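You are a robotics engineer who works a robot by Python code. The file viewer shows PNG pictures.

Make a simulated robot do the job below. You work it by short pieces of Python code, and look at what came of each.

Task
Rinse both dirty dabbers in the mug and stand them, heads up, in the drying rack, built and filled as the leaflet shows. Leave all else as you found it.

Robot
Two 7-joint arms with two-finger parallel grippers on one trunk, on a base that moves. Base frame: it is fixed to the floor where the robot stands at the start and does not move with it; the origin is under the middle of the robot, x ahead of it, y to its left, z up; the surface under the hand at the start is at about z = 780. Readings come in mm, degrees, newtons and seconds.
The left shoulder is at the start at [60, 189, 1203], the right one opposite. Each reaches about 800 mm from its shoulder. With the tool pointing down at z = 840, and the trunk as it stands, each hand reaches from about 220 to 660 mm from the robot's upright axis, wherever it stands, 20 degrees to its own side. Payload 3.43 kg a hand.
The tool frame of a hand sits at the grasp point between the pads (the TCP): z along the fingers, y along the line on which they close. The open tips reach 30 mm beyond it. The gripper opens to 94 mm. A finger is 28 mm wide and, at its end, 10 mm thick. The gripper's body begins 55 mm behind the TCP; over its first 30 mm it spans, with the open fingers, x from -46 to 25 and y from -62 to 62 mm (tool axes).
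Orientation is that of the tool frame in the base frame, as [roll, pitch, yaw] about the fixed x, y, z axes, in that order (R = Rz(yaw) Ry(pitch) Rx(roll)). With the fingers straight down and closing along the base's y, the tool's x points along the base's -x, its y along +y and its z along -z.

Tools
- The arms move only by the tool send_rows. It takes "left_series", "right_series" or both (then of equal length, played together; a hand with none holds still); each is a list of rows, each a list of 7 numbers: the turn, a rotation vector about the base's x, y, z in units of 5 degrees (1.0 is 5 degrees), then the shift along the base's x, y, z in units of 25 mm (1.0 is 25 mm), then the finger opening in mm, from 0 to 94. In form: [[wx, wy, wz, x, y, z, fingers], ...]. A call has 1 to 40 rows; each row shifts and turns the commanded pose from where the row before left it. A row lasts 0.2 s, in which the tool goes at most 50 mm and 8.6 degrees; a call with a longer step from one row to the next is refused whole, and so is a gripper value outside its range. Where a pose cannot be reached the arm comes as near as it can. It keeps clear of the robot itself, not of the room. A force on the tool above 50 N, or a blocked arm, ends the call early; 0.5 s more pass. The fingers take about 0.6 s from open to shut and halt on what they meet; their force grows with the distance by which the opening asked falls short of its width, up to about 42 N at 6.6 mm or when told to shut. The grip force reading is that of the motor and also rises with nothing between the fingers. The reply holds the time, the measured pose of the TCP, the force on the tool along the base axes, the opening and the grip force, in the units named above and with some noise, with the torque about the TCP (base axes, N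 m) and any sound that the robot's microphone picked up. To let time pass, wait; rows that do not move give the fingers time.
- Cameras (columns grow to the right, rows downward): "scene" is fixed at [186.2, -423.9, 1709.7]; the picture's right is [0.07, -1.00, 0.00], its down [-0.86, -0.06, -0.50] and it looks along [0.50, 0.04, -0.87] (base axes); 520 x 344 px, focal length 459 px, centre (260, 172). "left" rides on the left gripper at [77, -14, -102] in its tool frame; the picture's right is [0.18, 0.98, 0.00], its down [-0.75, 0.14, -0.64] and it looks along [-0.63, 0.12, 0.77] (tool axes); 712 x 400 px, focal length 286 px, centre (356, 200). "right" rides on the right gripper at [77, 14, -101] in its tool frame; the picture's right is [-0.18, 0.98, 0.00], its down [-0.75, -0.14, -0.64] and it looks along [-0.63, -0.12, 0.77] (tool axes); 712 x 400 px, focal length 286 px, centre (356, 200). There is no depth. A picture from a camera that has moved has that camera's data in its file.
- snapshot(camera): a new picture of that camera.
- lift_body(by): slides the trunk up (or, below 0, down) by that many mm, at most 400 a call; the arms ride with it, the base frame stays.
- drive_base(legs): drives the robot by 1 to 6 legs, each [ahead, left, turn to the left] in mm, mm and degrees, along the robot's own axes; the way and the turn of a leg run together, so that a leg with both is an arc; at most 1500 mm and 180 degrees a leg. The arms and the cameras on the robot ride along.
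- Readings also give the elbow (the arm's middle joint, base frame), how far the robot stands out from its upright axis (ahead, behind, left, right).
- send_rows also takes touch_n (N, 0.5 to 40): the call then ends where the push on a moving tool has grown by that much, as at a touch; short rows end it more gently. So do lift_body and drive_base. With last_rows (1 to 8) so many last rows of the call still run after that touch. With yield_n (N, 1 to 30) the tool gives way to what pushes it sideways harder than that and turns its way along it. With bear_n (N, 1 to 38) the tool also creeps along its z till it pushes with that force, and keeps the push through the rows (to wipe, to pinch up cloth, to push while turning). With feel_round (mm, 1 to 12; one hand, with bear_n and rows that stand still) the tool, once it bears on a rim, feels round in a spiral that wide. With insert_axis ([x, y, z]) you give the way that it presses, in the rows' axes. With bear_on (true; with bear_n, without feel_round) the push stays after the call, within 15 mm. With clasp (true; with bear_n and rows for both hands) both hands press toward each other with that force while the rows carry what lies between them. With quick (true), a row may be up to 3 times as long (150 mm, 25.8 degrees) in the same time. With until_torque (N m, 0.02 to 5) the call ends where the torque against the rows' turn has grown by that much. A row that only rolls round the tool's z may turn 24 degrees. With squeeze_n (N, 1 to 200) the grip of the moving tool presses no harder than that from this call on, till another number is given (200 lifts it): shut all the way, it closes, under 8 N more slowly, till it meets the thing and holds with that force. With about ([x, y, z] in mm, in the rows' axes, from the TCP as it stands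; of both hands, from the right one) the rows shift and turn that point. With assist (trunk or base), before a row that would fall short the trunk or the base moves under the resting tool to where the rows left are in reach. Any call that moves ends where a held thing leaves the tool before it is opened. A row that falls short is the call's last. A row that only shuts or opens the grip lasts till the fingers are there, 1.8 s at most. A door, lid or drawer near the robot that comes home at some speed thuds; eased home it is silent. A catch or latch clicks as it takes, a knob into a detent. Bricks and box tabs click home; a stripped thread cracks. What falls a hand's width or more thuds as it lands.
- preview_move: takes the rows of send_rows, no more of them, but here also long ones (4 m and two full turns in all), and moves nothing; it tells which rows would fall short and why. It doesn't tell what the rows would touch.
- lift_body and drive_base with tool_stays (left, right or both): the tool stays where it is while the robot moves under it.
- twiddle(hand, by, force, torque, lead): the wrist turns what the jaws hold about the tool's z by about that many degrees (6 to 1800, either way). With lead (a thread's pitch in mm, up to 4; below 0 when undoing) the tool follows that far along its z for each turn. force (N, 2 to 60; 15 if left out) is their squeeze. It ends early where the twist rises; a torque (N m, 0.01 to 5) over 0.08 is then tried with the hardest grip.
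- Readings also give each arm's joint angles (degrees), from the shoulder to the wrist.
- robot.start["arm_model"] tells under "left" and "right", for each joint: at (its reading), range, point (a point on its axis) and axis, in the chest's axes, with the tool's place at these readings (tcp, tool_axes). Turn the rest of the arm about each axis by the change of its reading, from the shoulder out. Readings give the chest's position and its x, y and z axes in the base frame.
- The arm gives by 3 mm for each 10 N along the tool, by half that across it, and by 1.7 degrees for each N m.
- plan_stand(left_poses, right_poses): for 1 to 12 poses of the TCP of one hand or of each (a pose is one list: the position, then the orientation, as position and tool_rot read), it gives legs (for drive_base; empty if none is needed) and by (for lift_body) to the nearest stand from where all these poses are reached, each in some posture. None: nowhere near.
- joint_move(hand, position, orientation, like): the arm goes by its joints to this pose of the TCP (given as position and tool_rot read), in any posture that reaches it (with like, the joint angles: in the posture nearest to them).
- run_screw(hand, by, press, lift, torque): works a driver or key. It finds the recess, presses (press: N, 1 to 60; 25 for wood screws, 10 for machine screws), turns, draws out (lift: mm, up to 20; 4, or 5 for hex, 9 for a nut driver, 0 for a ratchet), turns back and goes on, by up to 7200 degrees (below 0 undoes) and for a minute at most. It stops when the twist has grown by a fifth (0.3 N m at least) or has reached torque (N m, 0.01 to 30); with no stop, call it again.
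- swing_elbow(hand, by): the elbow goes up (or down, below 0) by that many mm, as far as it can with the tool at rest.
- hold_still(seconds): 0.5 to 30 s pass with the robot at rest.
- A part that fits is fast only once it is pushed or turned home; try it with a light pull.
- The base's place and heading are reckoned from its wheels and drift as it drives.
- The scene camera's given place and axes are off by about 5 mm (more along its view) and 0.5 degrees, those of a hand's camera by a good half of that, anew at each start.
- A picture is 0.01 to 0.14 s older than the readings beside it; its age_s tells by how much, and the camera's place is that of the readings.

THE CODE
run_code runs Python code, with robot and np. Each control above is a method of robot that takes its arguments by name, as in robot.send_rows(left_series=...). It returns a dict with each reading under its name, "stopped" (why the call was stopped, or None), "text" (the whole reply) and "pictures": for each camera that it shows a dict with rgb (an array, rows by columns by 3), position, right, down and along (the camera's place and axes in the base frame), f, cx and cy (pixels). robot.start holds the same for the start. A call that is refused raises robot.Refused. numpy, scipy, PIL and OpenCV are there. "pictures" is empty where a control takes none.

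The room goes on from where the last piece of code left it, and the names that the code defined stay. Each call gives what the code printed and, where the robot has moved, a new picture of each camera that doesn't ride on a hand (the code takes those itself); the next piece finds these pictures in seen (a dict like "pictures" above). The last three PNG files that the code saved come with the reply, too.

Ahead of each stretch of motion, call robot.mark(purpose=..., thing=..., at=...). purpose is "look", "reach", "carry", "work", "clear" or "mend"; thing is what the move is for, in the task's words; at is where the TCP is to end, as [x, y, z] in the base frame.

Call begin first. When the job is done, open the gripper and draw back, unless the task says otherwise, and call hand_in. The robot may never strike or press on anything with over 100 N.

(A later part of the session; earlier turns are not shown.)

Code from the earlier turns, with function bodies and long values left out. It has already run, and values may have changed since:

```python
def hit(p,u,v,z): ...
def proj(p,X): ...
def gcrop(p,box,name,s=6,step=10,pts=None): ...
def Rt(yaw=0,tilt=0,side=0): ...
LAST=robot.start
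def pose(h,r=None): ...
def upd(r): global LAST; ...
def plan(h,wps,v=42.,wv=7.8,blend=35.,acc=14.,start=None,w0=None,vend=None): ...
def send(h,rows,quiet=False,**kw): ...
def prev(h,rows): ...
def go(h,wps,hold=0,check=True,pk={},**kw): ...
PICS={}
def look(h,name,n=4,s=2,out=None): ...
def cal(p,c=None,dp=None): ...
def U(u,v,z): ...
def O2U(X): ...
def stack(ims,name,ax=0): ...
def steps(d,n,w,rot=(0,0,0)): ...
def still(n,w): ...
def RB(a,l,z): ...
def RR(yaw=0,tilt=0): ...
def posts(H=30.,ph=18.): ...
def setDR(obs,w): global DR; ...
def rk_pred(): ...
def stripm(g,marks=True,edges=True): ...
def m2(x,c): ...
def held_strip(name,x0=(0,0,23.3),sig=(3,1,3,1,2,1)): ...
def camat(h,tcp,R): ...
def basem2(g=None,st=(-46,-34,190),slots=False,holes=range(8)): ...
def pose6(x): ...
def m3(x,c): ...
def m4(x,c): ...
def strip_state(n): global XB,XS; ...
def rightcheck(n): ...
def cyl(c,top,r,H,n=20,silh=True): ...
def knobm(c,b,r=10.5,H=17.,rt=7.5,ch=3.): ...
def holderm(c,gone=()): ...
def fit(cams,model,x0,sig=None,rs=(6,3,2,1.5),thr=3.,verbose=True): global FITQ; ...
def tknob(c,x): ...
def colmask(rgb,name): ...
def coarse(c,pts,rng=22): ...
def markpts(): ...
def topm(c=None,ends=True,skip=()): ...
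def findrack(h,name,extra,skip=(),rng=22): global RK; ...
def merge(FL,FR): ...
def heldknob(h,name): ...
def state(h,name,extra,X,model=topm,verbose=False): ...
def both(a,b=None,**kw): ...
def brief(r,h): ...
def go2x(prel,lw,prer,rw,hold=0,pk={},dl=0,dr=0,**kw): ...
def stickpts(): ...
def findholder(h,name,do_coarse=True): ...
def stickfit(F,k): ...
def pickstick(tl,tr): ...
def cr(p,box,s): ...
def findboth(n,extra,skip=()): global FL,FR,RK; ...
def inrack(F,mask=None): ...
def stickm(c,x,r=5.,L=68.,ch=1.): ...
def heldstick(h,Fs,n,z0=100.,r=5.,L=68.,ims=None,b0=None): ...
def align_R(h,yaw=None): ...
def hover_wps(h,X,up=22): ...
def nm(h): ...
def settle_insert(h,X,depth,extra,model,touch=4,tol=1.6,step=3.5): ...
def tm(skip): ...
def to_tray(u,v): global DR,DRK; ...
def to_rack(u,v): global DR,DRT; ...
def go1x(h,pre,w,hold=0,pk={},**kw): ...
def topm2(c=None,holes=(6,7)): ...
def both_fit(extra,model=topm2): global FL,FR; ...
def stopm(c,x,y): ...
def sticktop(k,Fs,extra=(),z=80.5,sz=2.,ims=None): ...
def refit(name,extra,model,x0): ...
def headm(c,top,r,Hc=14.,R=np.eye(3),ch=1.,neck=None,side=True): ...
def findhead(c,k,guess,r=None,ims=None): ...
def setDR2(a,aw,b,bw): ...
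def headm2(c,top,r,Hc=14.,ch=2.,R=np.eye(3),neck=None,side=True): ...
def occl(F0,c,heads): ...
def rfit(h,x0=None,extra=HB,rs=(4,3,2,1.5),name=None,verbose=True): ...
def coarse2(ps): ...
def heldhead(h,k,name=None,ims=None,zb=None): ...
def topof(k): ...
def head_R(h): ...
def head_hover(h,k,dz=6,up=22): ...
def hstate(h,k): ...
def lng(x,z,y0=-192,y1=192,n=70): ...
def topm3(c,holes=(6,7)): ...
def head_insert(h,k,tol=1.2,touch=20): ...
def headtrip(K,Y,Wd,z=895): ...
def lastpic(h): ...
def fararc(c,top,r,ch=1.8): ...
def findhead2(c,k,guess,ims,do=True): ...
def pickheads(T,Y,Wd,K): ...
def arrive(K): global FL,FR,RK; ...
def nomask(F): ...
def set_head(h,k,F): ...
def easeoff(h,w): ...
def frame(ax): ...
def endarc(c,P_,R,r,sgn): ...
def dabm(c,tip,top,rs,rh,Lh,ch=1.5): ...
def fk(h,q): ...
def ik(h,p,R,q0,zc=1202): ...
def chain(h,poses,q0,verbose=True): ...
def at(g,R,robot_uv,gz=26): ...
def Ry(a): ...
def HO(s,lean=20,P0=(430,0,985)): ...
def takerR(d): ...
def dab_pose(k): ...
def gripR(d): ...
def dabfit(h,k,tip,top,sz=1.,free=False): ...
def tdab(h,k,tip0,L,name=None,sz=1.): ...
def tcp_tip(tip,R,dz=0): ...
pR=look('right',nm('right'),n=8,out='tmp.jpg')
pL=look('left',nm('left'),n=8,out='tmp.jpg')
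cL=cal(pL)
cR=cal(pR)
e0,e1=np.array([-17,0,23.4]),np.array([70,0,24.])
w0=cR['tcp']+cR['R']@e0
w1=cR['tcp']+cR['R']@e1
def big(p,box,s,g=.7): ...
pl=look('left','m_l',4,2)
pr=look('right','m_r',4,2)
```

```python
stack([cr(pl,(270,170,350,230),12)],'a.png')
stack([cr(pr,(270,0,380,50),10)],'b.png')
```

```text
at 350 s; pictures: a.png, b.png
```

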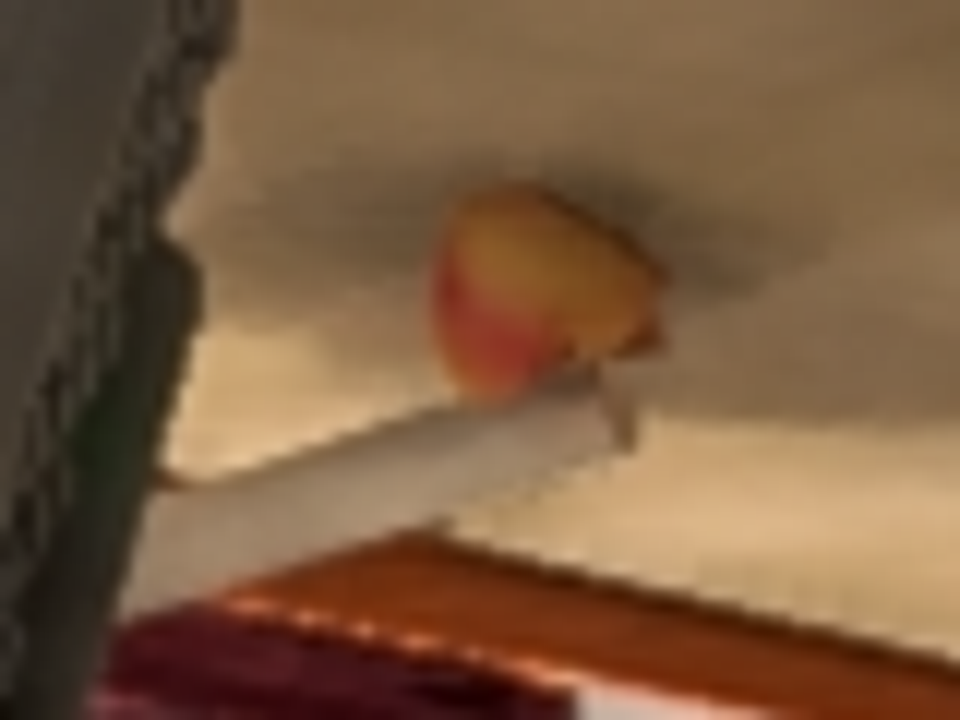

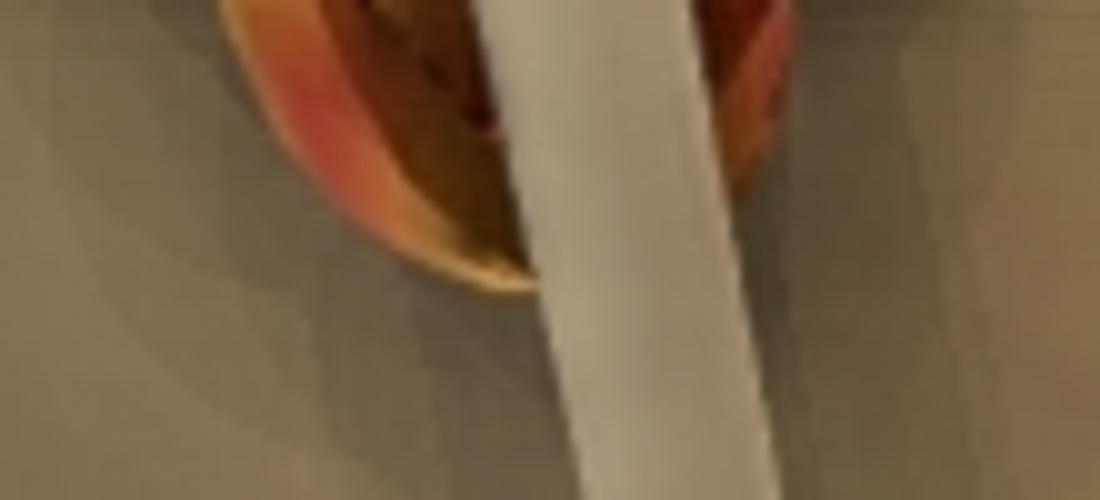

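```python
p,R=pose('right')
E=p+R@np.array([70,0,23.4]);print('handle end',E)
ql=cal(pl);qr=cal(pr)
print('head (left cam, z=795)',hit(ql,315,194,795),' handle end',hit(ql,321.5,204,E[2]))
for t in (35,45,55,65):
    Rn=Rt(-146,t)
    d=Rn[:,0]
    E2=E+np.array([-8,-6,5]); p2=E2-Rn@np.array([70,0,23.4])
    rows=plan('right',[(p2,Rn,0),(p2-60*d,Rn,0)])
    print(t,p2.round(),prev('right',rows)[:200])
```

```text
handle end [ 443.78 -245.24  803.67]
head (left cam, z=795) [ 436.75 -233.43  795.  ]  handle end [ 442.08 -227.79  803.67]
35 [ 399. -276.  868.] every row is in reach
45 [ 408. -270.  875.] right hand would fall short: row 3, 4, 5 (row 3: joint 6 at its end (1 is at the shoulder); short by 3.0 mm and 3.0 degrees; another posture of the arm reaches the last pose; with assist the robot loo
55 [ 418. -263.  879.] right hand would fall short: row 3, 4, 5, 6 (row 3: joint 6 at its end (1 is at the shoulder); short by 4.0 mm and 3.0 degrees; another posture of the arm reaches the last pose; with assist the robot 
65 [ 429. -256.  882.] right hand would fall short: row 3, 4, 5, 6, 7, 8 (row 3: joint 6 at its end (1 is at the shoulder); short by 3.0 mm and 3.0 degrees; another posture of the arm reaches the last pose; with assist the
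at 352 s; pictures: scene
```

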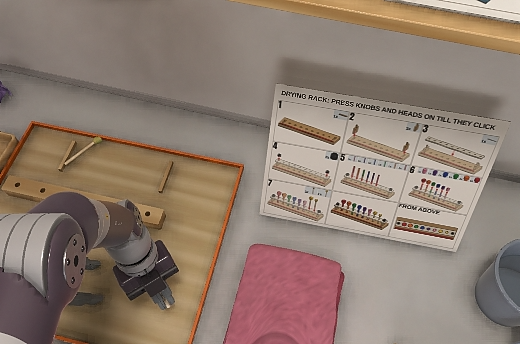

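```python
robot.mark(purpose='mend',thing='big dabber stuck to the tray',at=[385,-286,882])
r=send('left',steps((0,0,-2.6),2,60)+still(2,60))
Rn=Rt(-146,35);d=Rn[:,0]
E2=E+np.array([-9,-2,6]); p2=E2-Rn@np.array([70,0,23.4])
PULL=np.array([-0.829*0.7,-0.559*0.7,0.714])
r=go('right',[(p2,Rn,0),(p2+18*PULL,Rn,0)],hold=3,pk=dict(v=8,wv=3,acc=5))
print(LAST['left_wrist_force'],LAST['right_ft_torque'])
pl=look('left','m_l',2,2);pr=look('right','m_r',2,2)
stack([cr(pl,(250,160,370,240),8),cr(pr,(260,0,400,80),7)],'a.png')
```

```text
left t 353.3 stop  [427.9, -120.0, 820.3] F [-0.64, -0.67, 4.86] w 60.0 g 0.2 heard: None
Traceback (most recent call last):
  File "code113", line 7, in <module>
    r=go('right',[(p2,Rn,0),(p2+18*PULL,Rn,0)],hold=3,pk=dict(v=8,wv=3,acc=5))
  File "code7", line 50, in go
    if 'every row is in reach' not in t: raise RuntimeError(t)
                                         ^^^^^^^^^^^^^^^^^^^^^
RuntimeError: right hand would fall short: row 6 (row 6: joint 6 at its end (1 is at the shoulder); short by 3.0 mm and 2.0 degrees; another posture of the arm reaches the last pose; with assist the robot looks for a place from which the rows are in reach)
at 353 s; pictures: scene
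```

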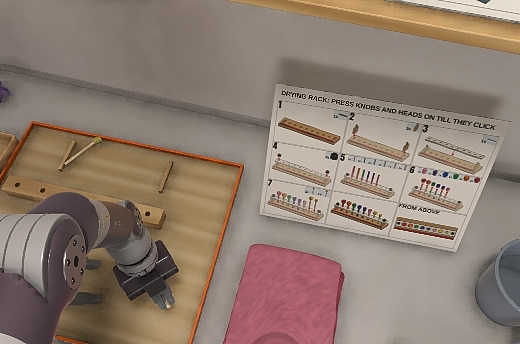

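```python
Rn=Rt(-146,30);d=Rn[:,0]
E2=E+np.array([-9,-2,6]); p2=E2-Rn@np.array([70,0,23.4])
r=go('right',[(p2,Rn,0),(p2+18*PULL,Rn,0)],hold=3,pk=dict(v=8,wv=3,acc=5))
print(LAST['left_wrist_force'],LAST['right_ft_torque'])
pl=look('left','m_l',2,2);pr=look('right','m_r',2,2)
stack([cr(pl,(250,160,370,240),8),cr(pr,(260,0,400,80),7)],'a.png')
```

```text
right t 358.0 stop  [387.0, -280.7, 877.9] F [4.44, 3.44, -4.7] w 6.4 g 42.4 heard: None
[-2.8, 0.2, 9.2] [-0.05, 0.07, -0.05]
at 358 s; pictures: scene, m_l.png, m_r.png, a.png
```

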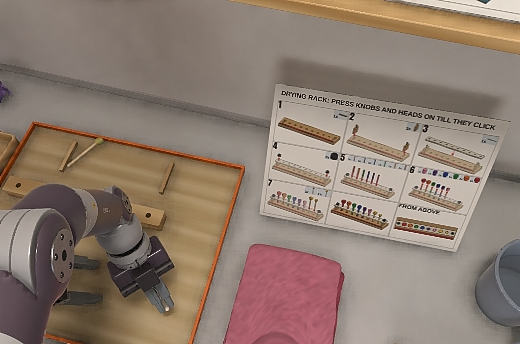

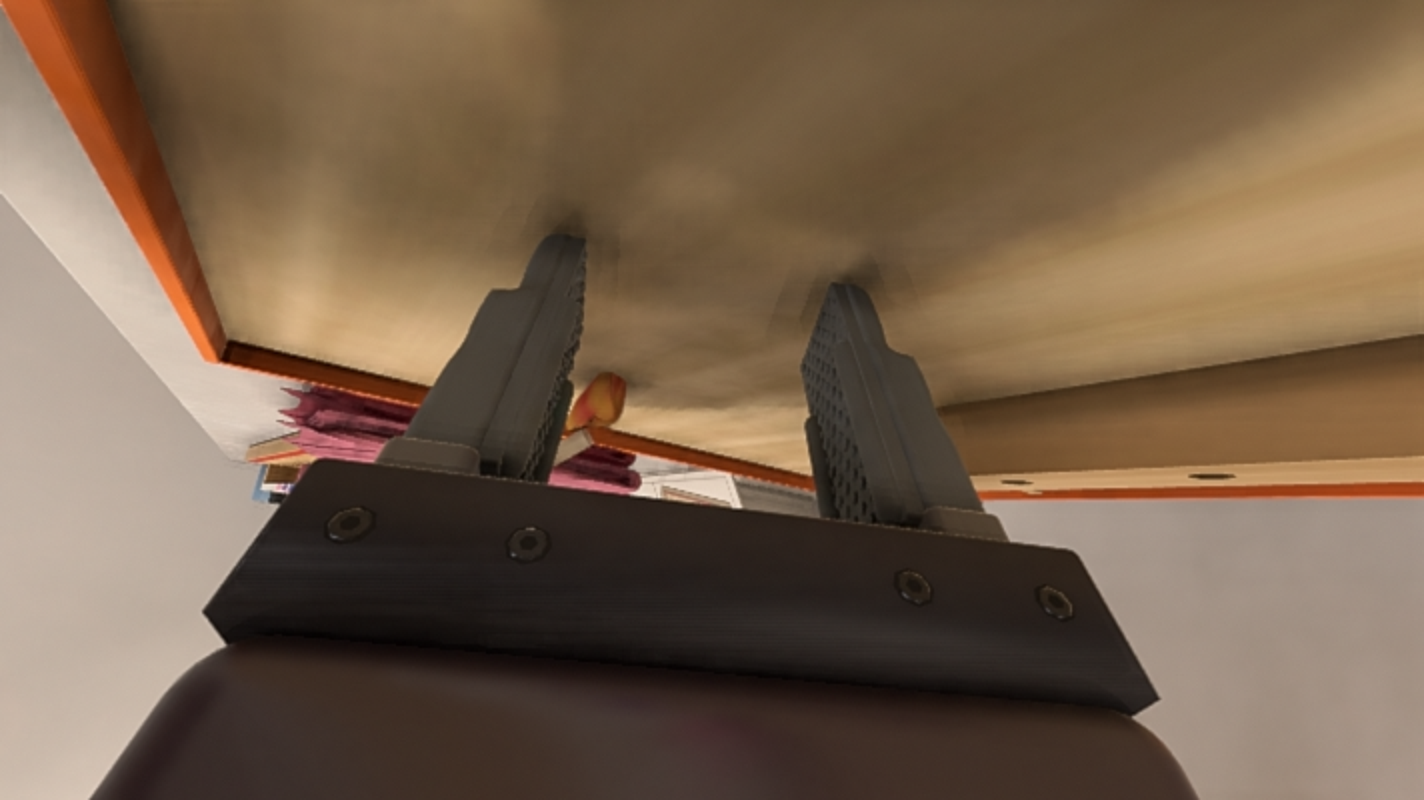

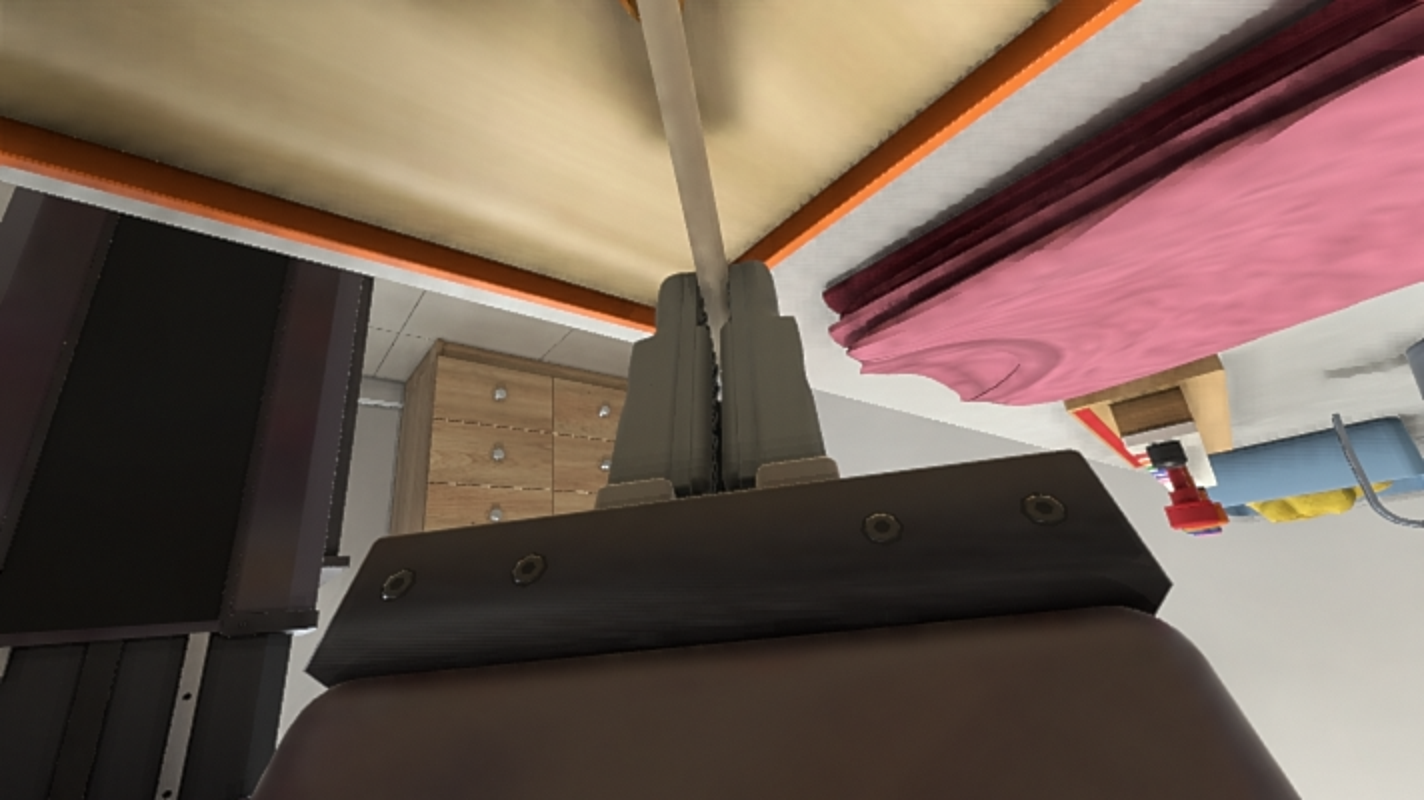

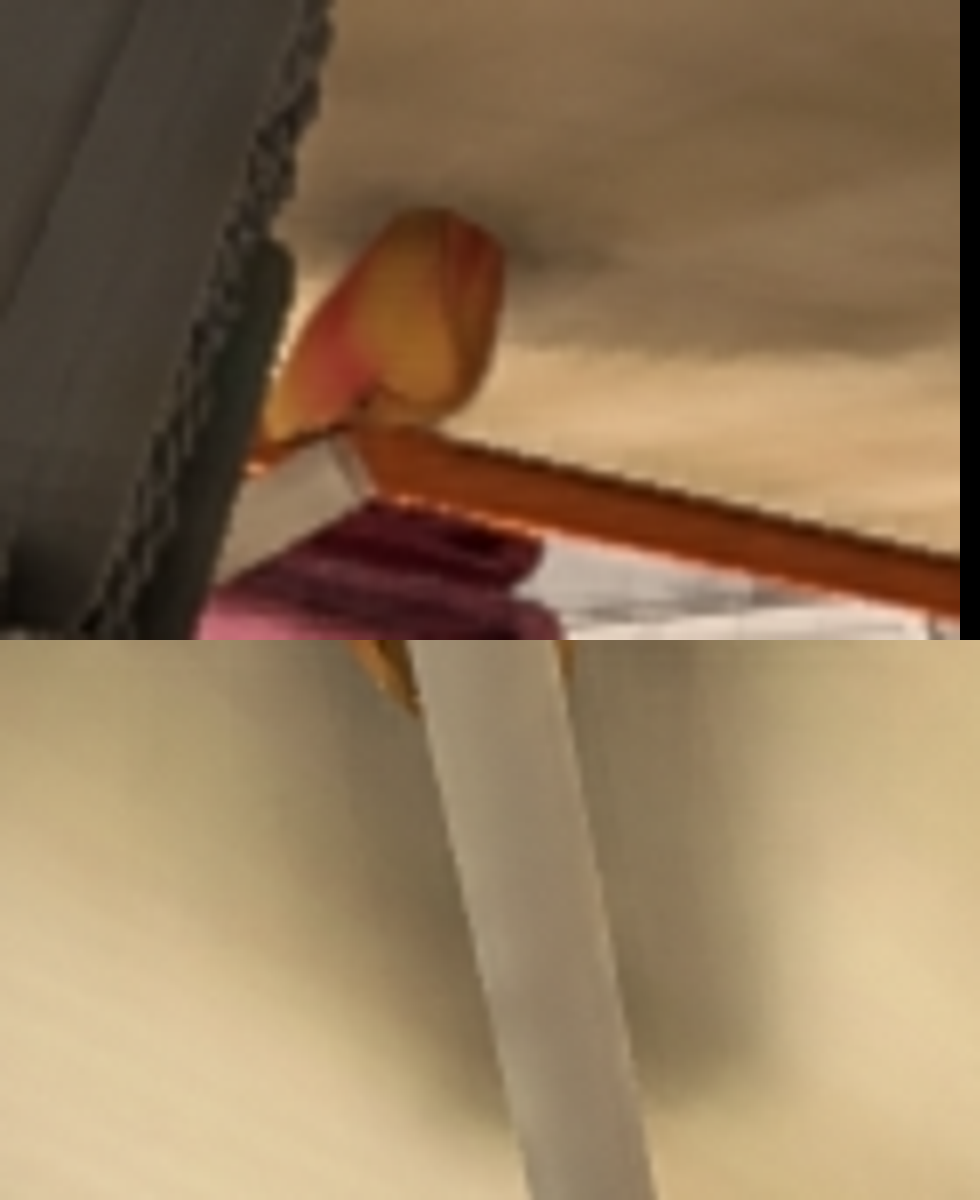

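```python
a=steps((0,0,-2.8),2,60)+still(7,60)
b=still(2,0)+steps((-3,-2,14),4,0)+still(3,0)
r=both(a,b)
print(LAST['left_wrist_force'],LAST['right_ft_torque'])
pl=look('left','m_l',2,2);pr=look('right','m_r',2,2)
stack([cr(pl,(250,160,370,240),8),cr(pr,(260,0,400,80),7)],'a.png')
```

```text
left t 362.9 stop  [427.7, -120.3, 821.2] F [-5.76, 0.32, 18.69] w 60.1 g 0.1 heard: None
right t 362.9 stop  [381.9, -282.5, 892.6] F [5.22, 3.33, -4.54] w 6.4 g 41.9 heard: None
[-6.1, 0.2, 18.8] [-0.19, 0.08, -0.17]
at 363 s; pictures: scene, m_l.png, m_r.png, a.png
```

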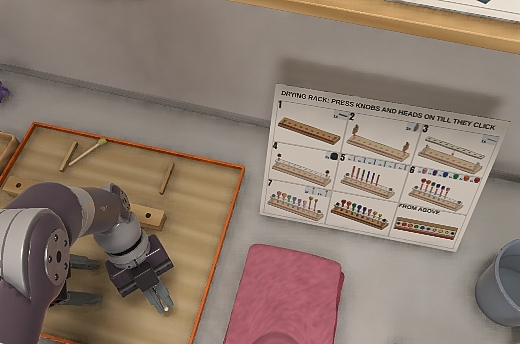

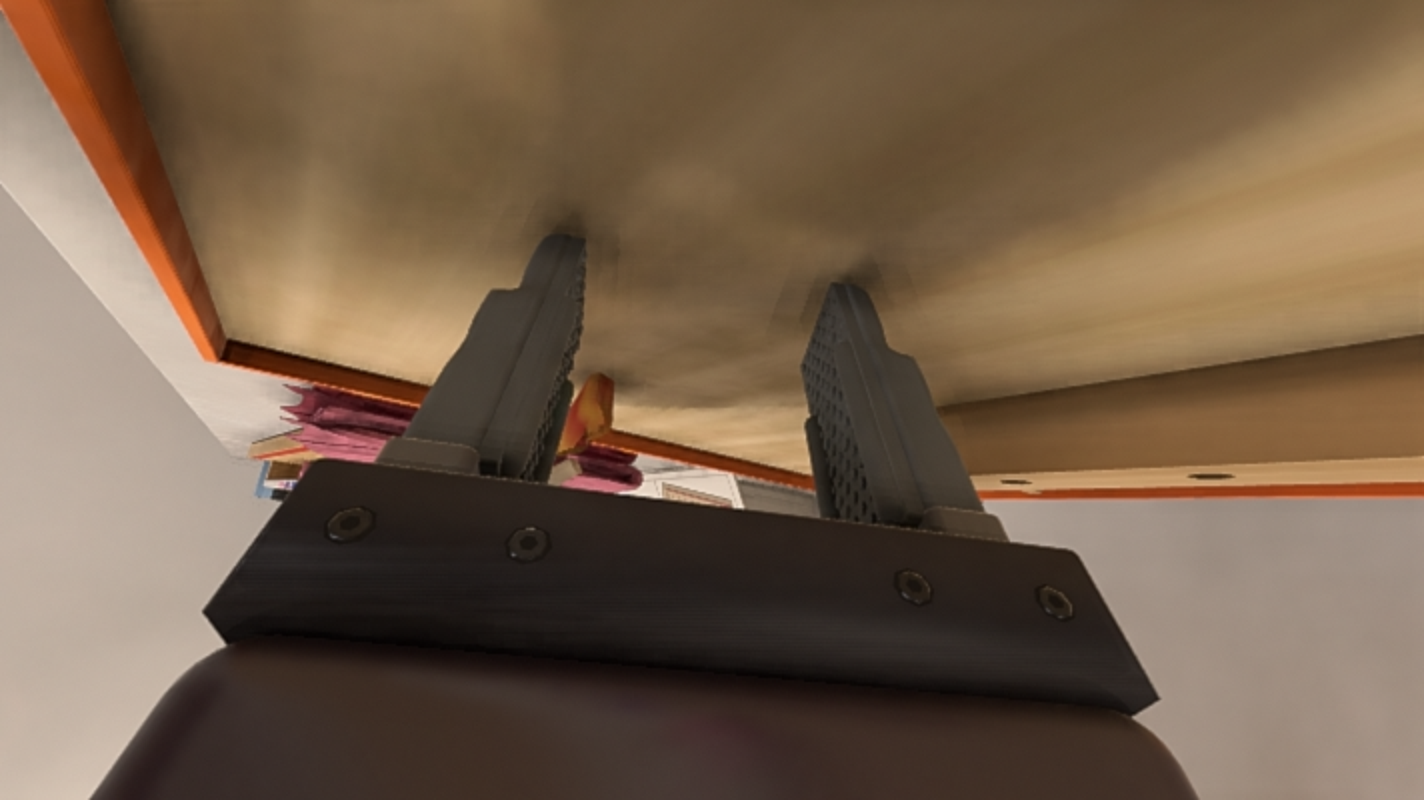

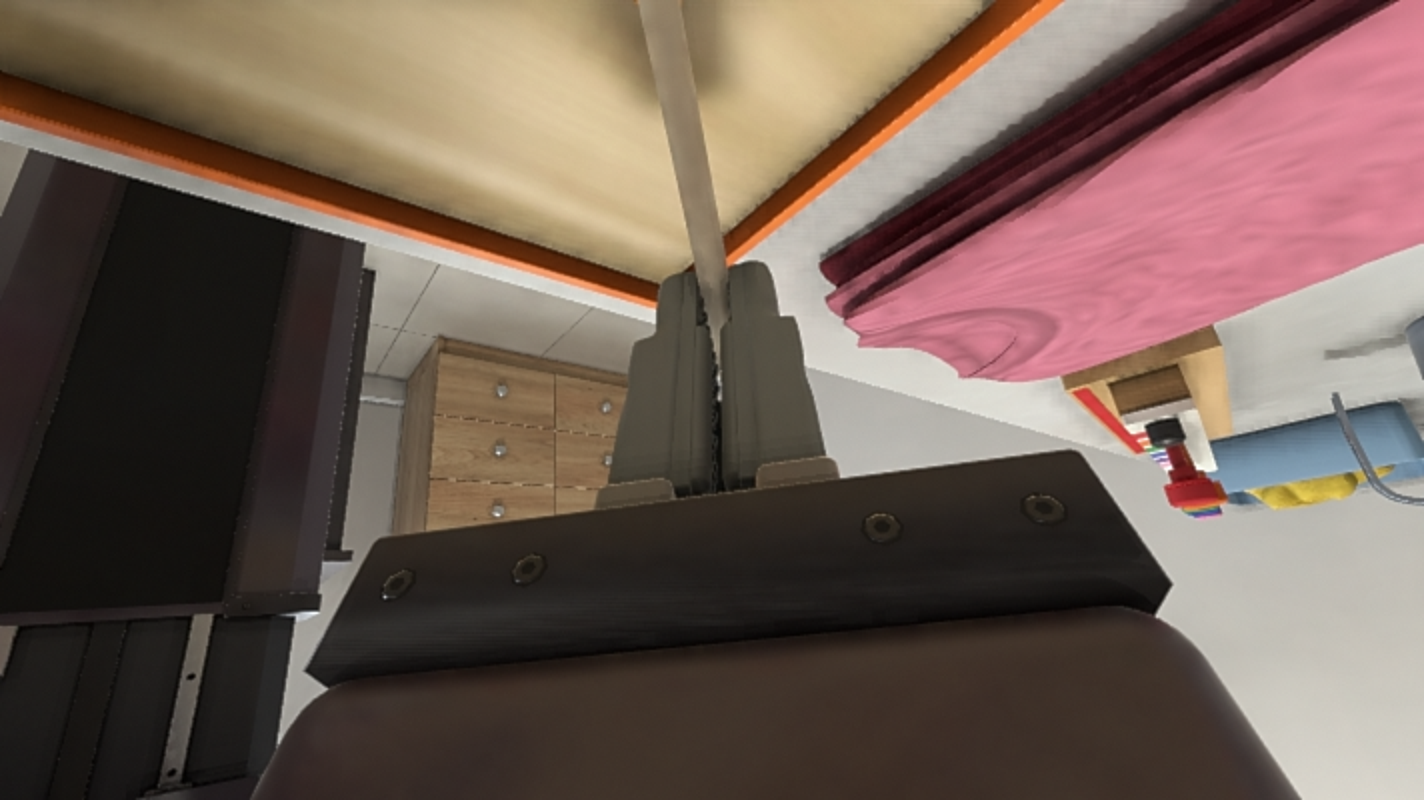

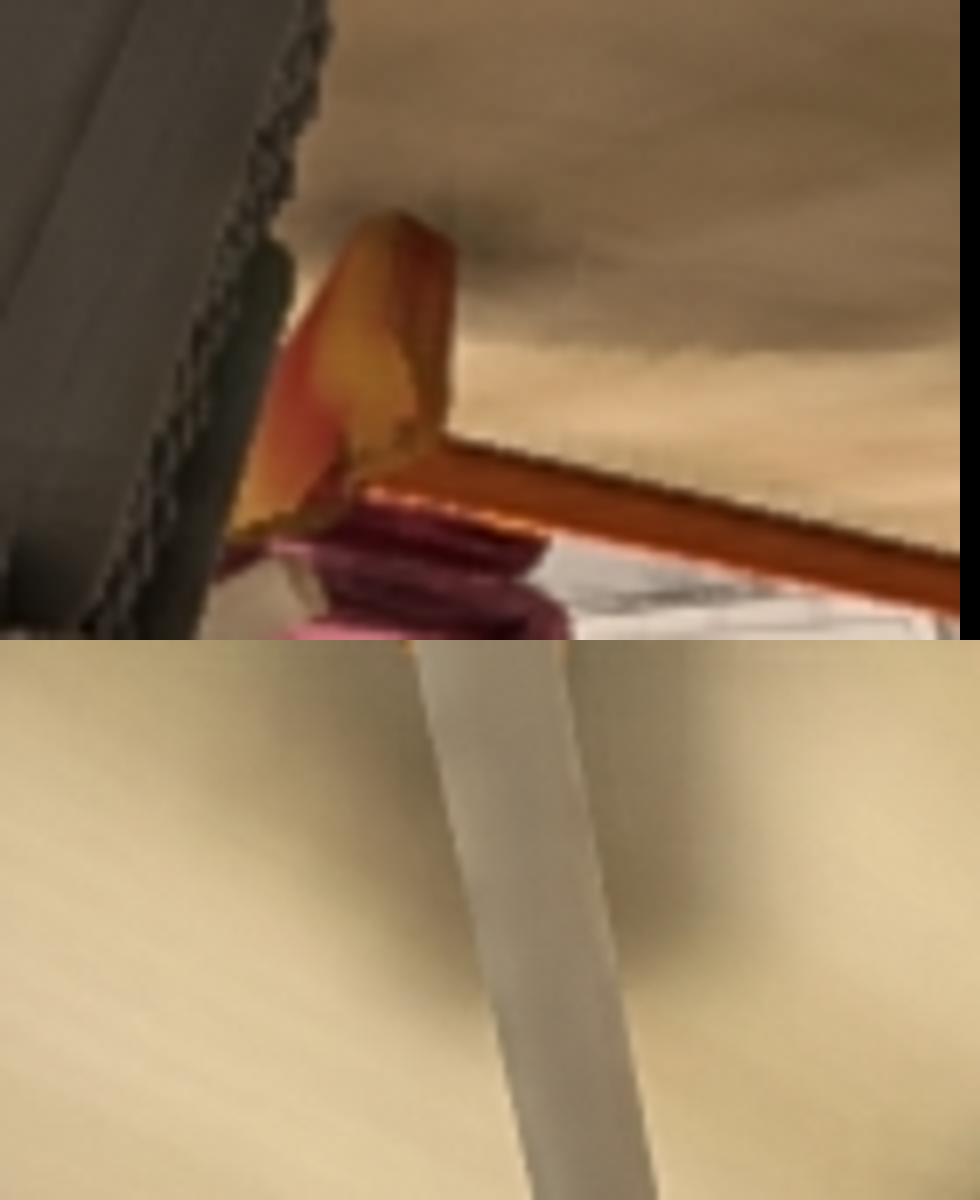

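```python
r=send('right',steps((-1,0,14),5,0)+still(4,0))
print(LAST['left_wrist_force'],LAST['right_ft_torque'])
pl=look('left','m_l',2,2);pr=look('right','m_r',2,2)
stack([cr(pl,(250,160,370,260),8),cr(pr,(260,0,400,50),7)],'a.png')
```

```text
right t 365.5 stop  [381.4, -283.0, 905.8] F [5.34, 2.84, -4.5] w 6.4 g 41.9 heard: None
[-4.5, 1.6, 27.9] [-0.23, 0.05, -0.17]
at 366 s; pictures: scene, m_l.png, m_r.png, a.png
```

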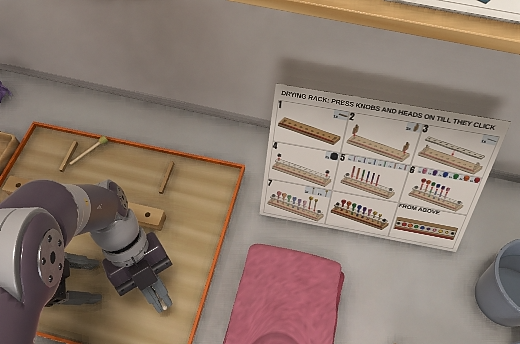

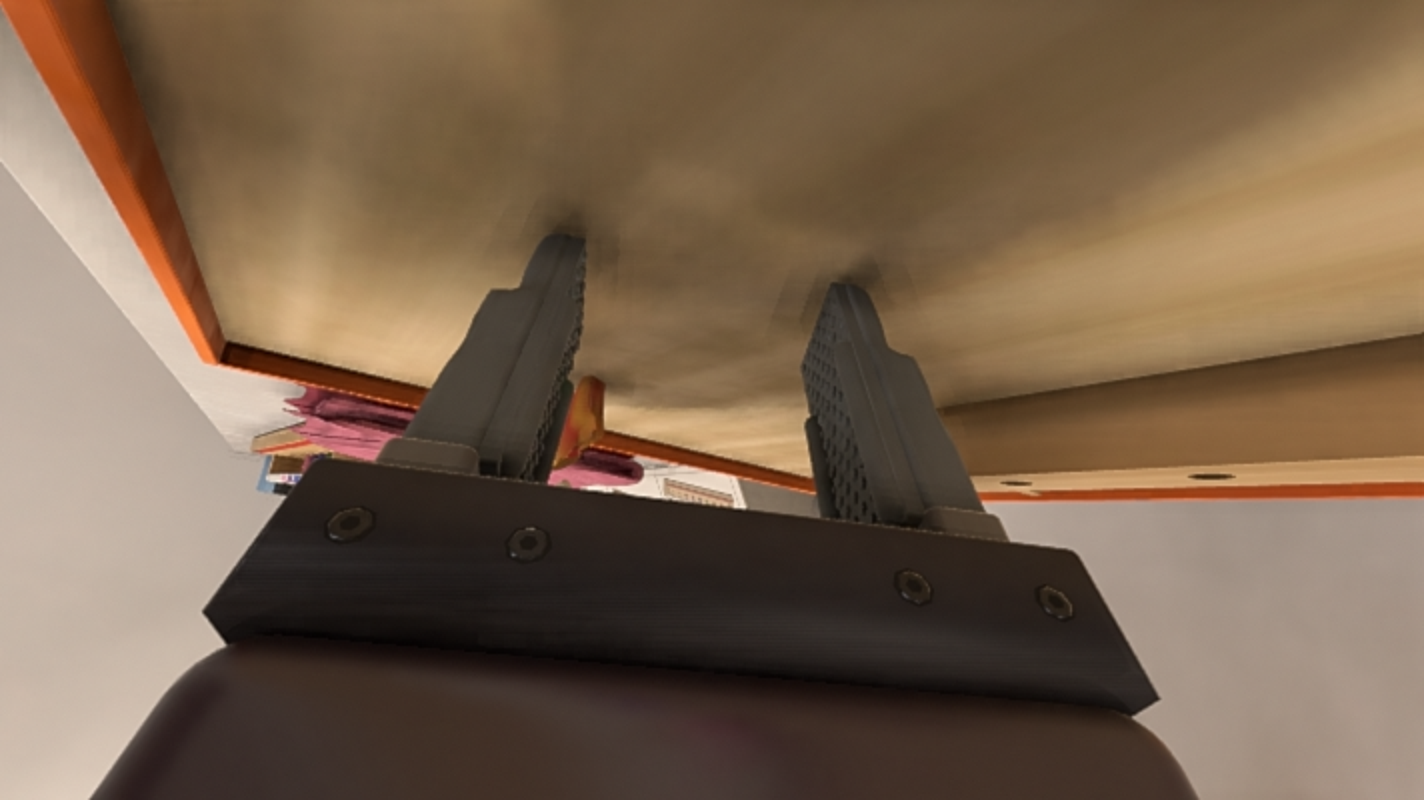

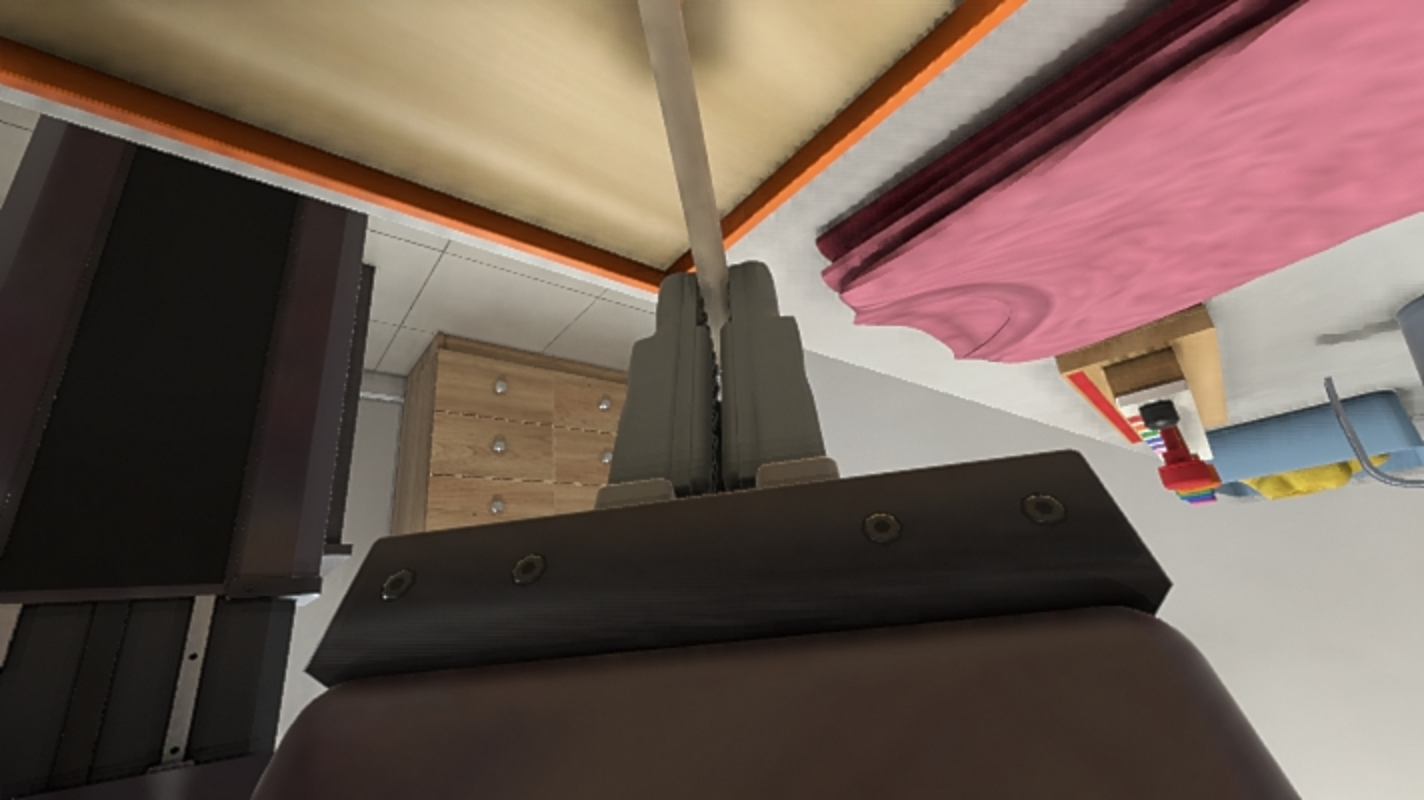

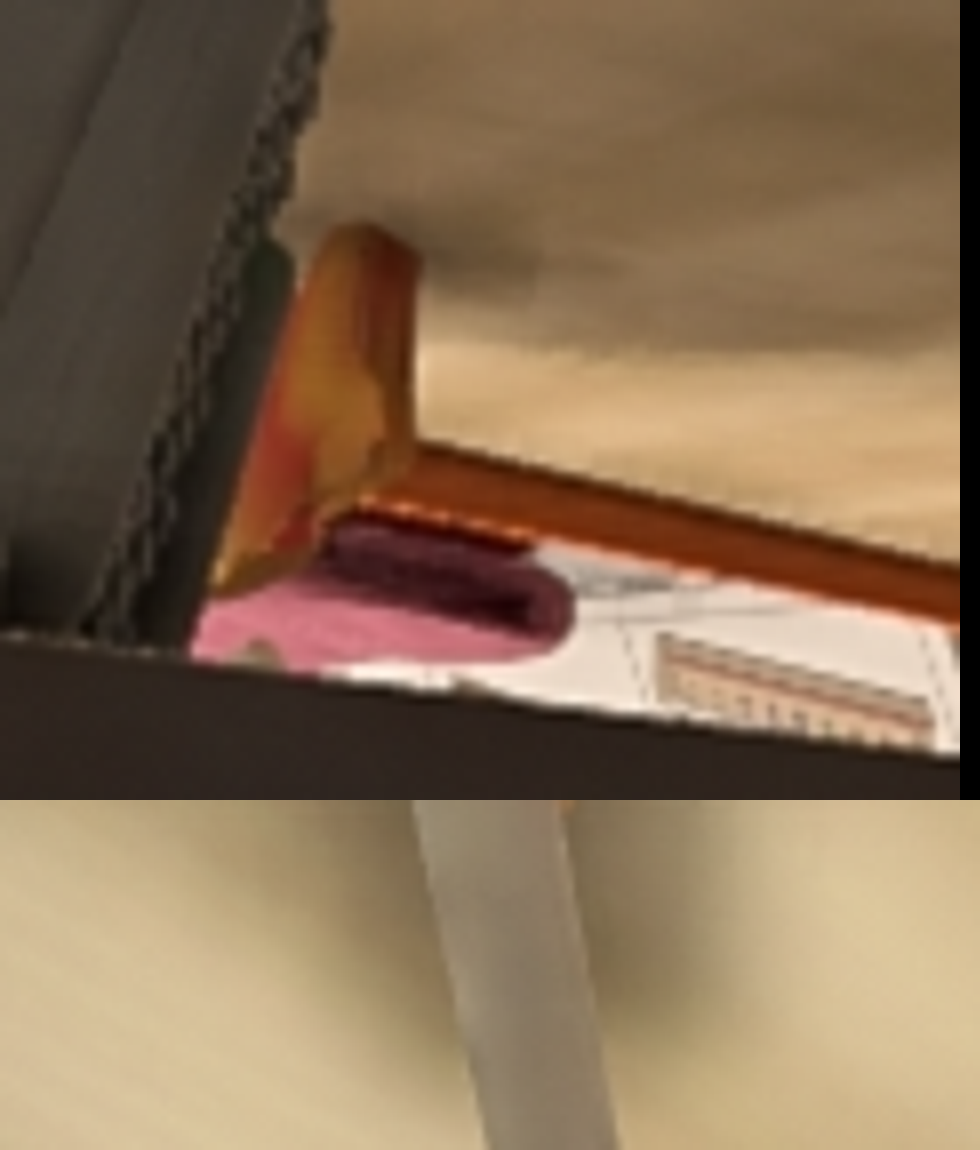

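```python
r=upd(robot.hold_still(seconds=0.5))
print(r['text'])
```

```text
time_s: 369.0
left_position: [426.9, -119.8, 825.5]
left_tool_rot: [-179.5, 35.6, 103.8]
left_wrist_force: [-4.9, 3.1, 28.0]
left_mean force: [-5.08, 1.91, 27.73]
left_ft_torque: [-0.16, 0.27, -0.05]
left_width: 60.1
left_gripper_force: 0.0
left_joint angles: [-9.8, 27.3, 85.9, 53.8, 110.0, 29.2, -158.0]
left_elbow: [314.3, 39.6, 1247.5]
right_position: [380.6, -284.2, 905.0]
right_tool_rot: [179.6, 30.1, 33.3]
right_wrist_force: [4.0, -0.4, -5.3]
right_mean force: [3.36, -0.7, -4.81]
right_ft_torque: [-0.18, 0.04, -0.15]
right_width: 6.4
right_gripper_force: 42.3
right_joint angles: [-17.2, 46.8, 32.1, 73.2, -18.9, 55.5, 163.1]
right_elbow: [306.6, -231.0, 1307.5]
trunk travel left (down, up): [-773.0, 217.0]
robot x, y, heading: [19.9, -44.2, -15.2]
stands out: [535.0, 265.0, 265.0, 271.0]
chest position: [22.6, -43.4, 1200.6]
chest axes: [[0.9651, -0.2619, 0.0], [0.2619, 0.9651, -0.0002], [0.0, 0.0002, 1.0]]
at 369 s; pictures: scene
```

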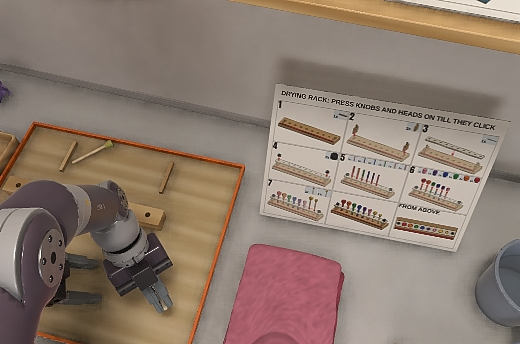

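```python
p0=pl
pl=look('left','m_l',2,2);ps=look('scene','m_s',2,2)
stack([cr(p0,(260,170,340,250),8),cr(pl,(260,170,340,250),8)],'a.png',1)
ql=cal(pl)
print(hit(ql,296,190,795),O2U(hit(ql,296,190,795)))
p,R=pose('right');E=p+R@np.array([70,0,23.4]);print(E,O2U(E))
for px in [(111,180),(300,216),(400,243)]: print(px,O2U(hit(ql,*px,812)))
```

```text
[ 423.41 -253.16  795.  ] [ 450.54 -120.03  795.  ]
[ 421.5  -257.53  849.65] [ 449.76 -124.74  849.65]
(111, 180) [ 321.23 -178.98  812.  ]
(300, 216) [ 470.28 -146.48  812.  ]
(400, 243) [ 635.63 -173.63  812.  ]
at 371 s; pictures: m_l.png, m_s.png, a.png
```

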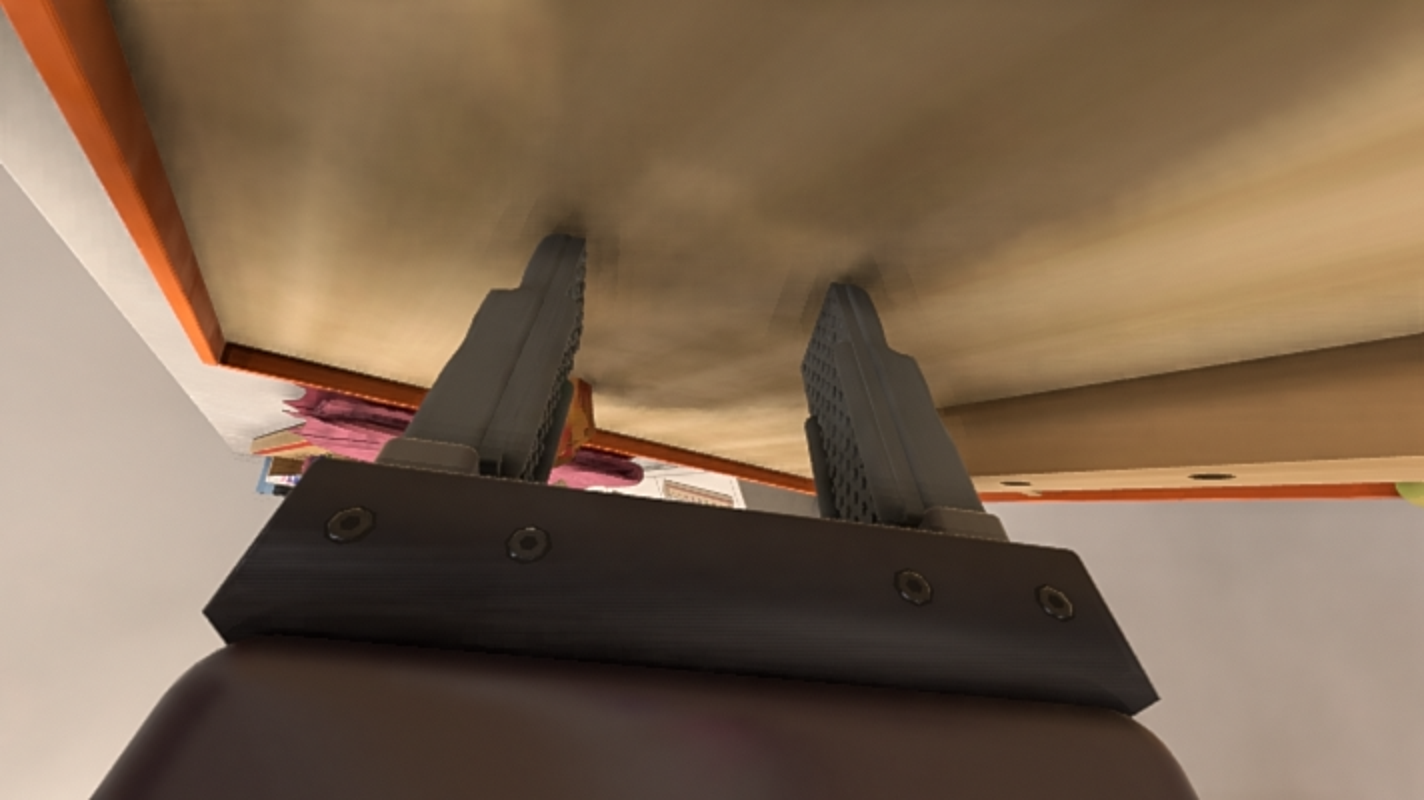

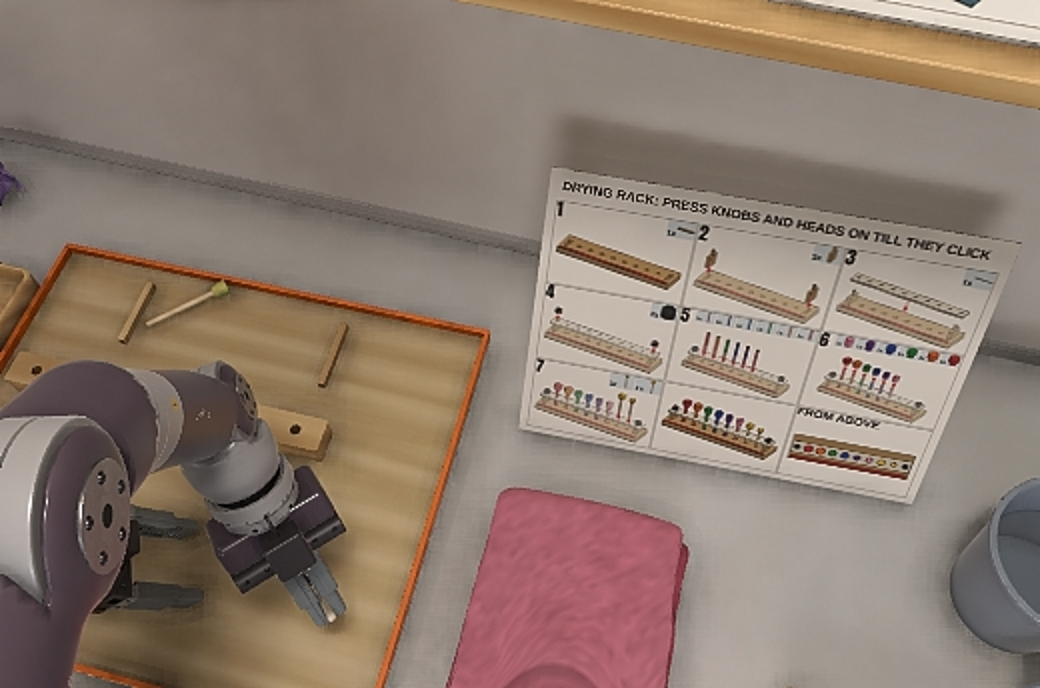

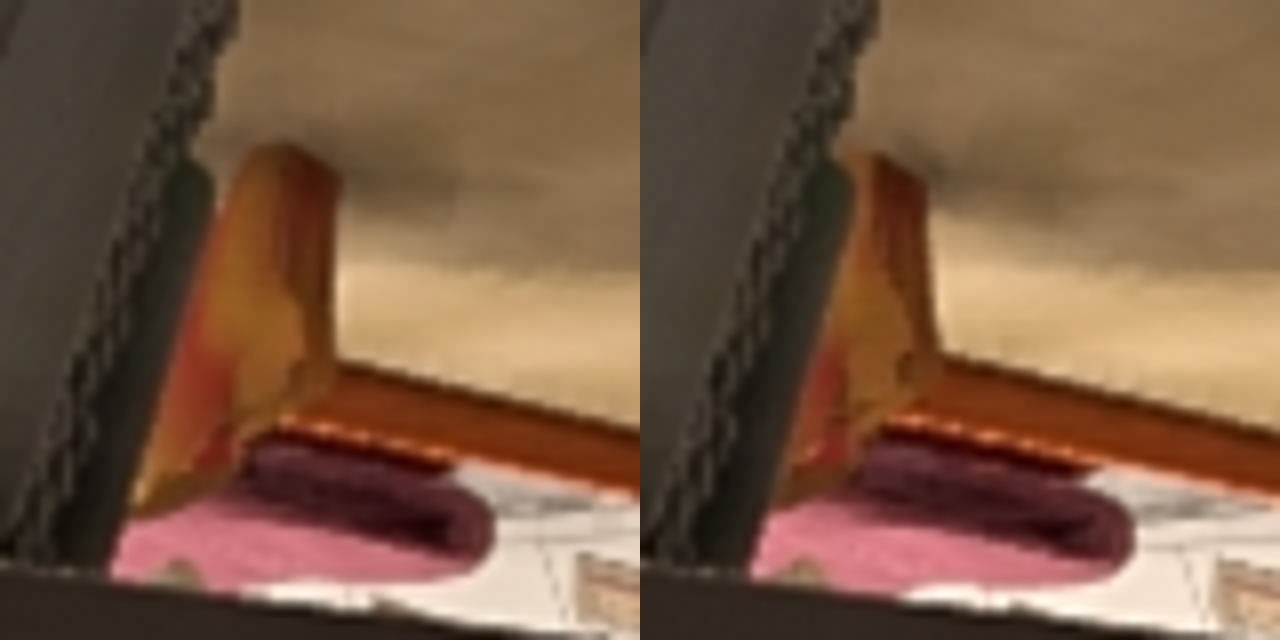

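```python
def tv(du,dv,dz=0): return U(du,dv,dz)-U(0,0,0)
def peek(box=(260,170,350,250),s=8):
    global pl
    p0=pl; pl=look('left','m_l',2,2)
    stack([cr(p0,box,s),cr(pl,box,s)],'a.png',1)
    p,R=pose('right');E=p+R@np.array([70,0,23.4]);print('handle end',O2U(E),'left',LAST['left_position'],LAST['left_wrist_force'])
robot.mark(purpose='mend',thing='big dabber stuck to the tray',at=list(pose('right')[0]+tv(14,-30,-20)))
r=send('right',steps(tv(14,-30,-20),8,0)+still(4,0))
peek()
```

```text
right t 373.2 stop  [386.0, -315.7, 884.5] F [-0.01, 4.74, -4.74] w 6.4 g 42.0 heard: None
handle end [ 461.74 -152.95  829.24] left [430.7, -123.1, 821.2] [0.3, -4.9, 14.3]
at 373 s; pictures: scene, m_l.png, a.png
```

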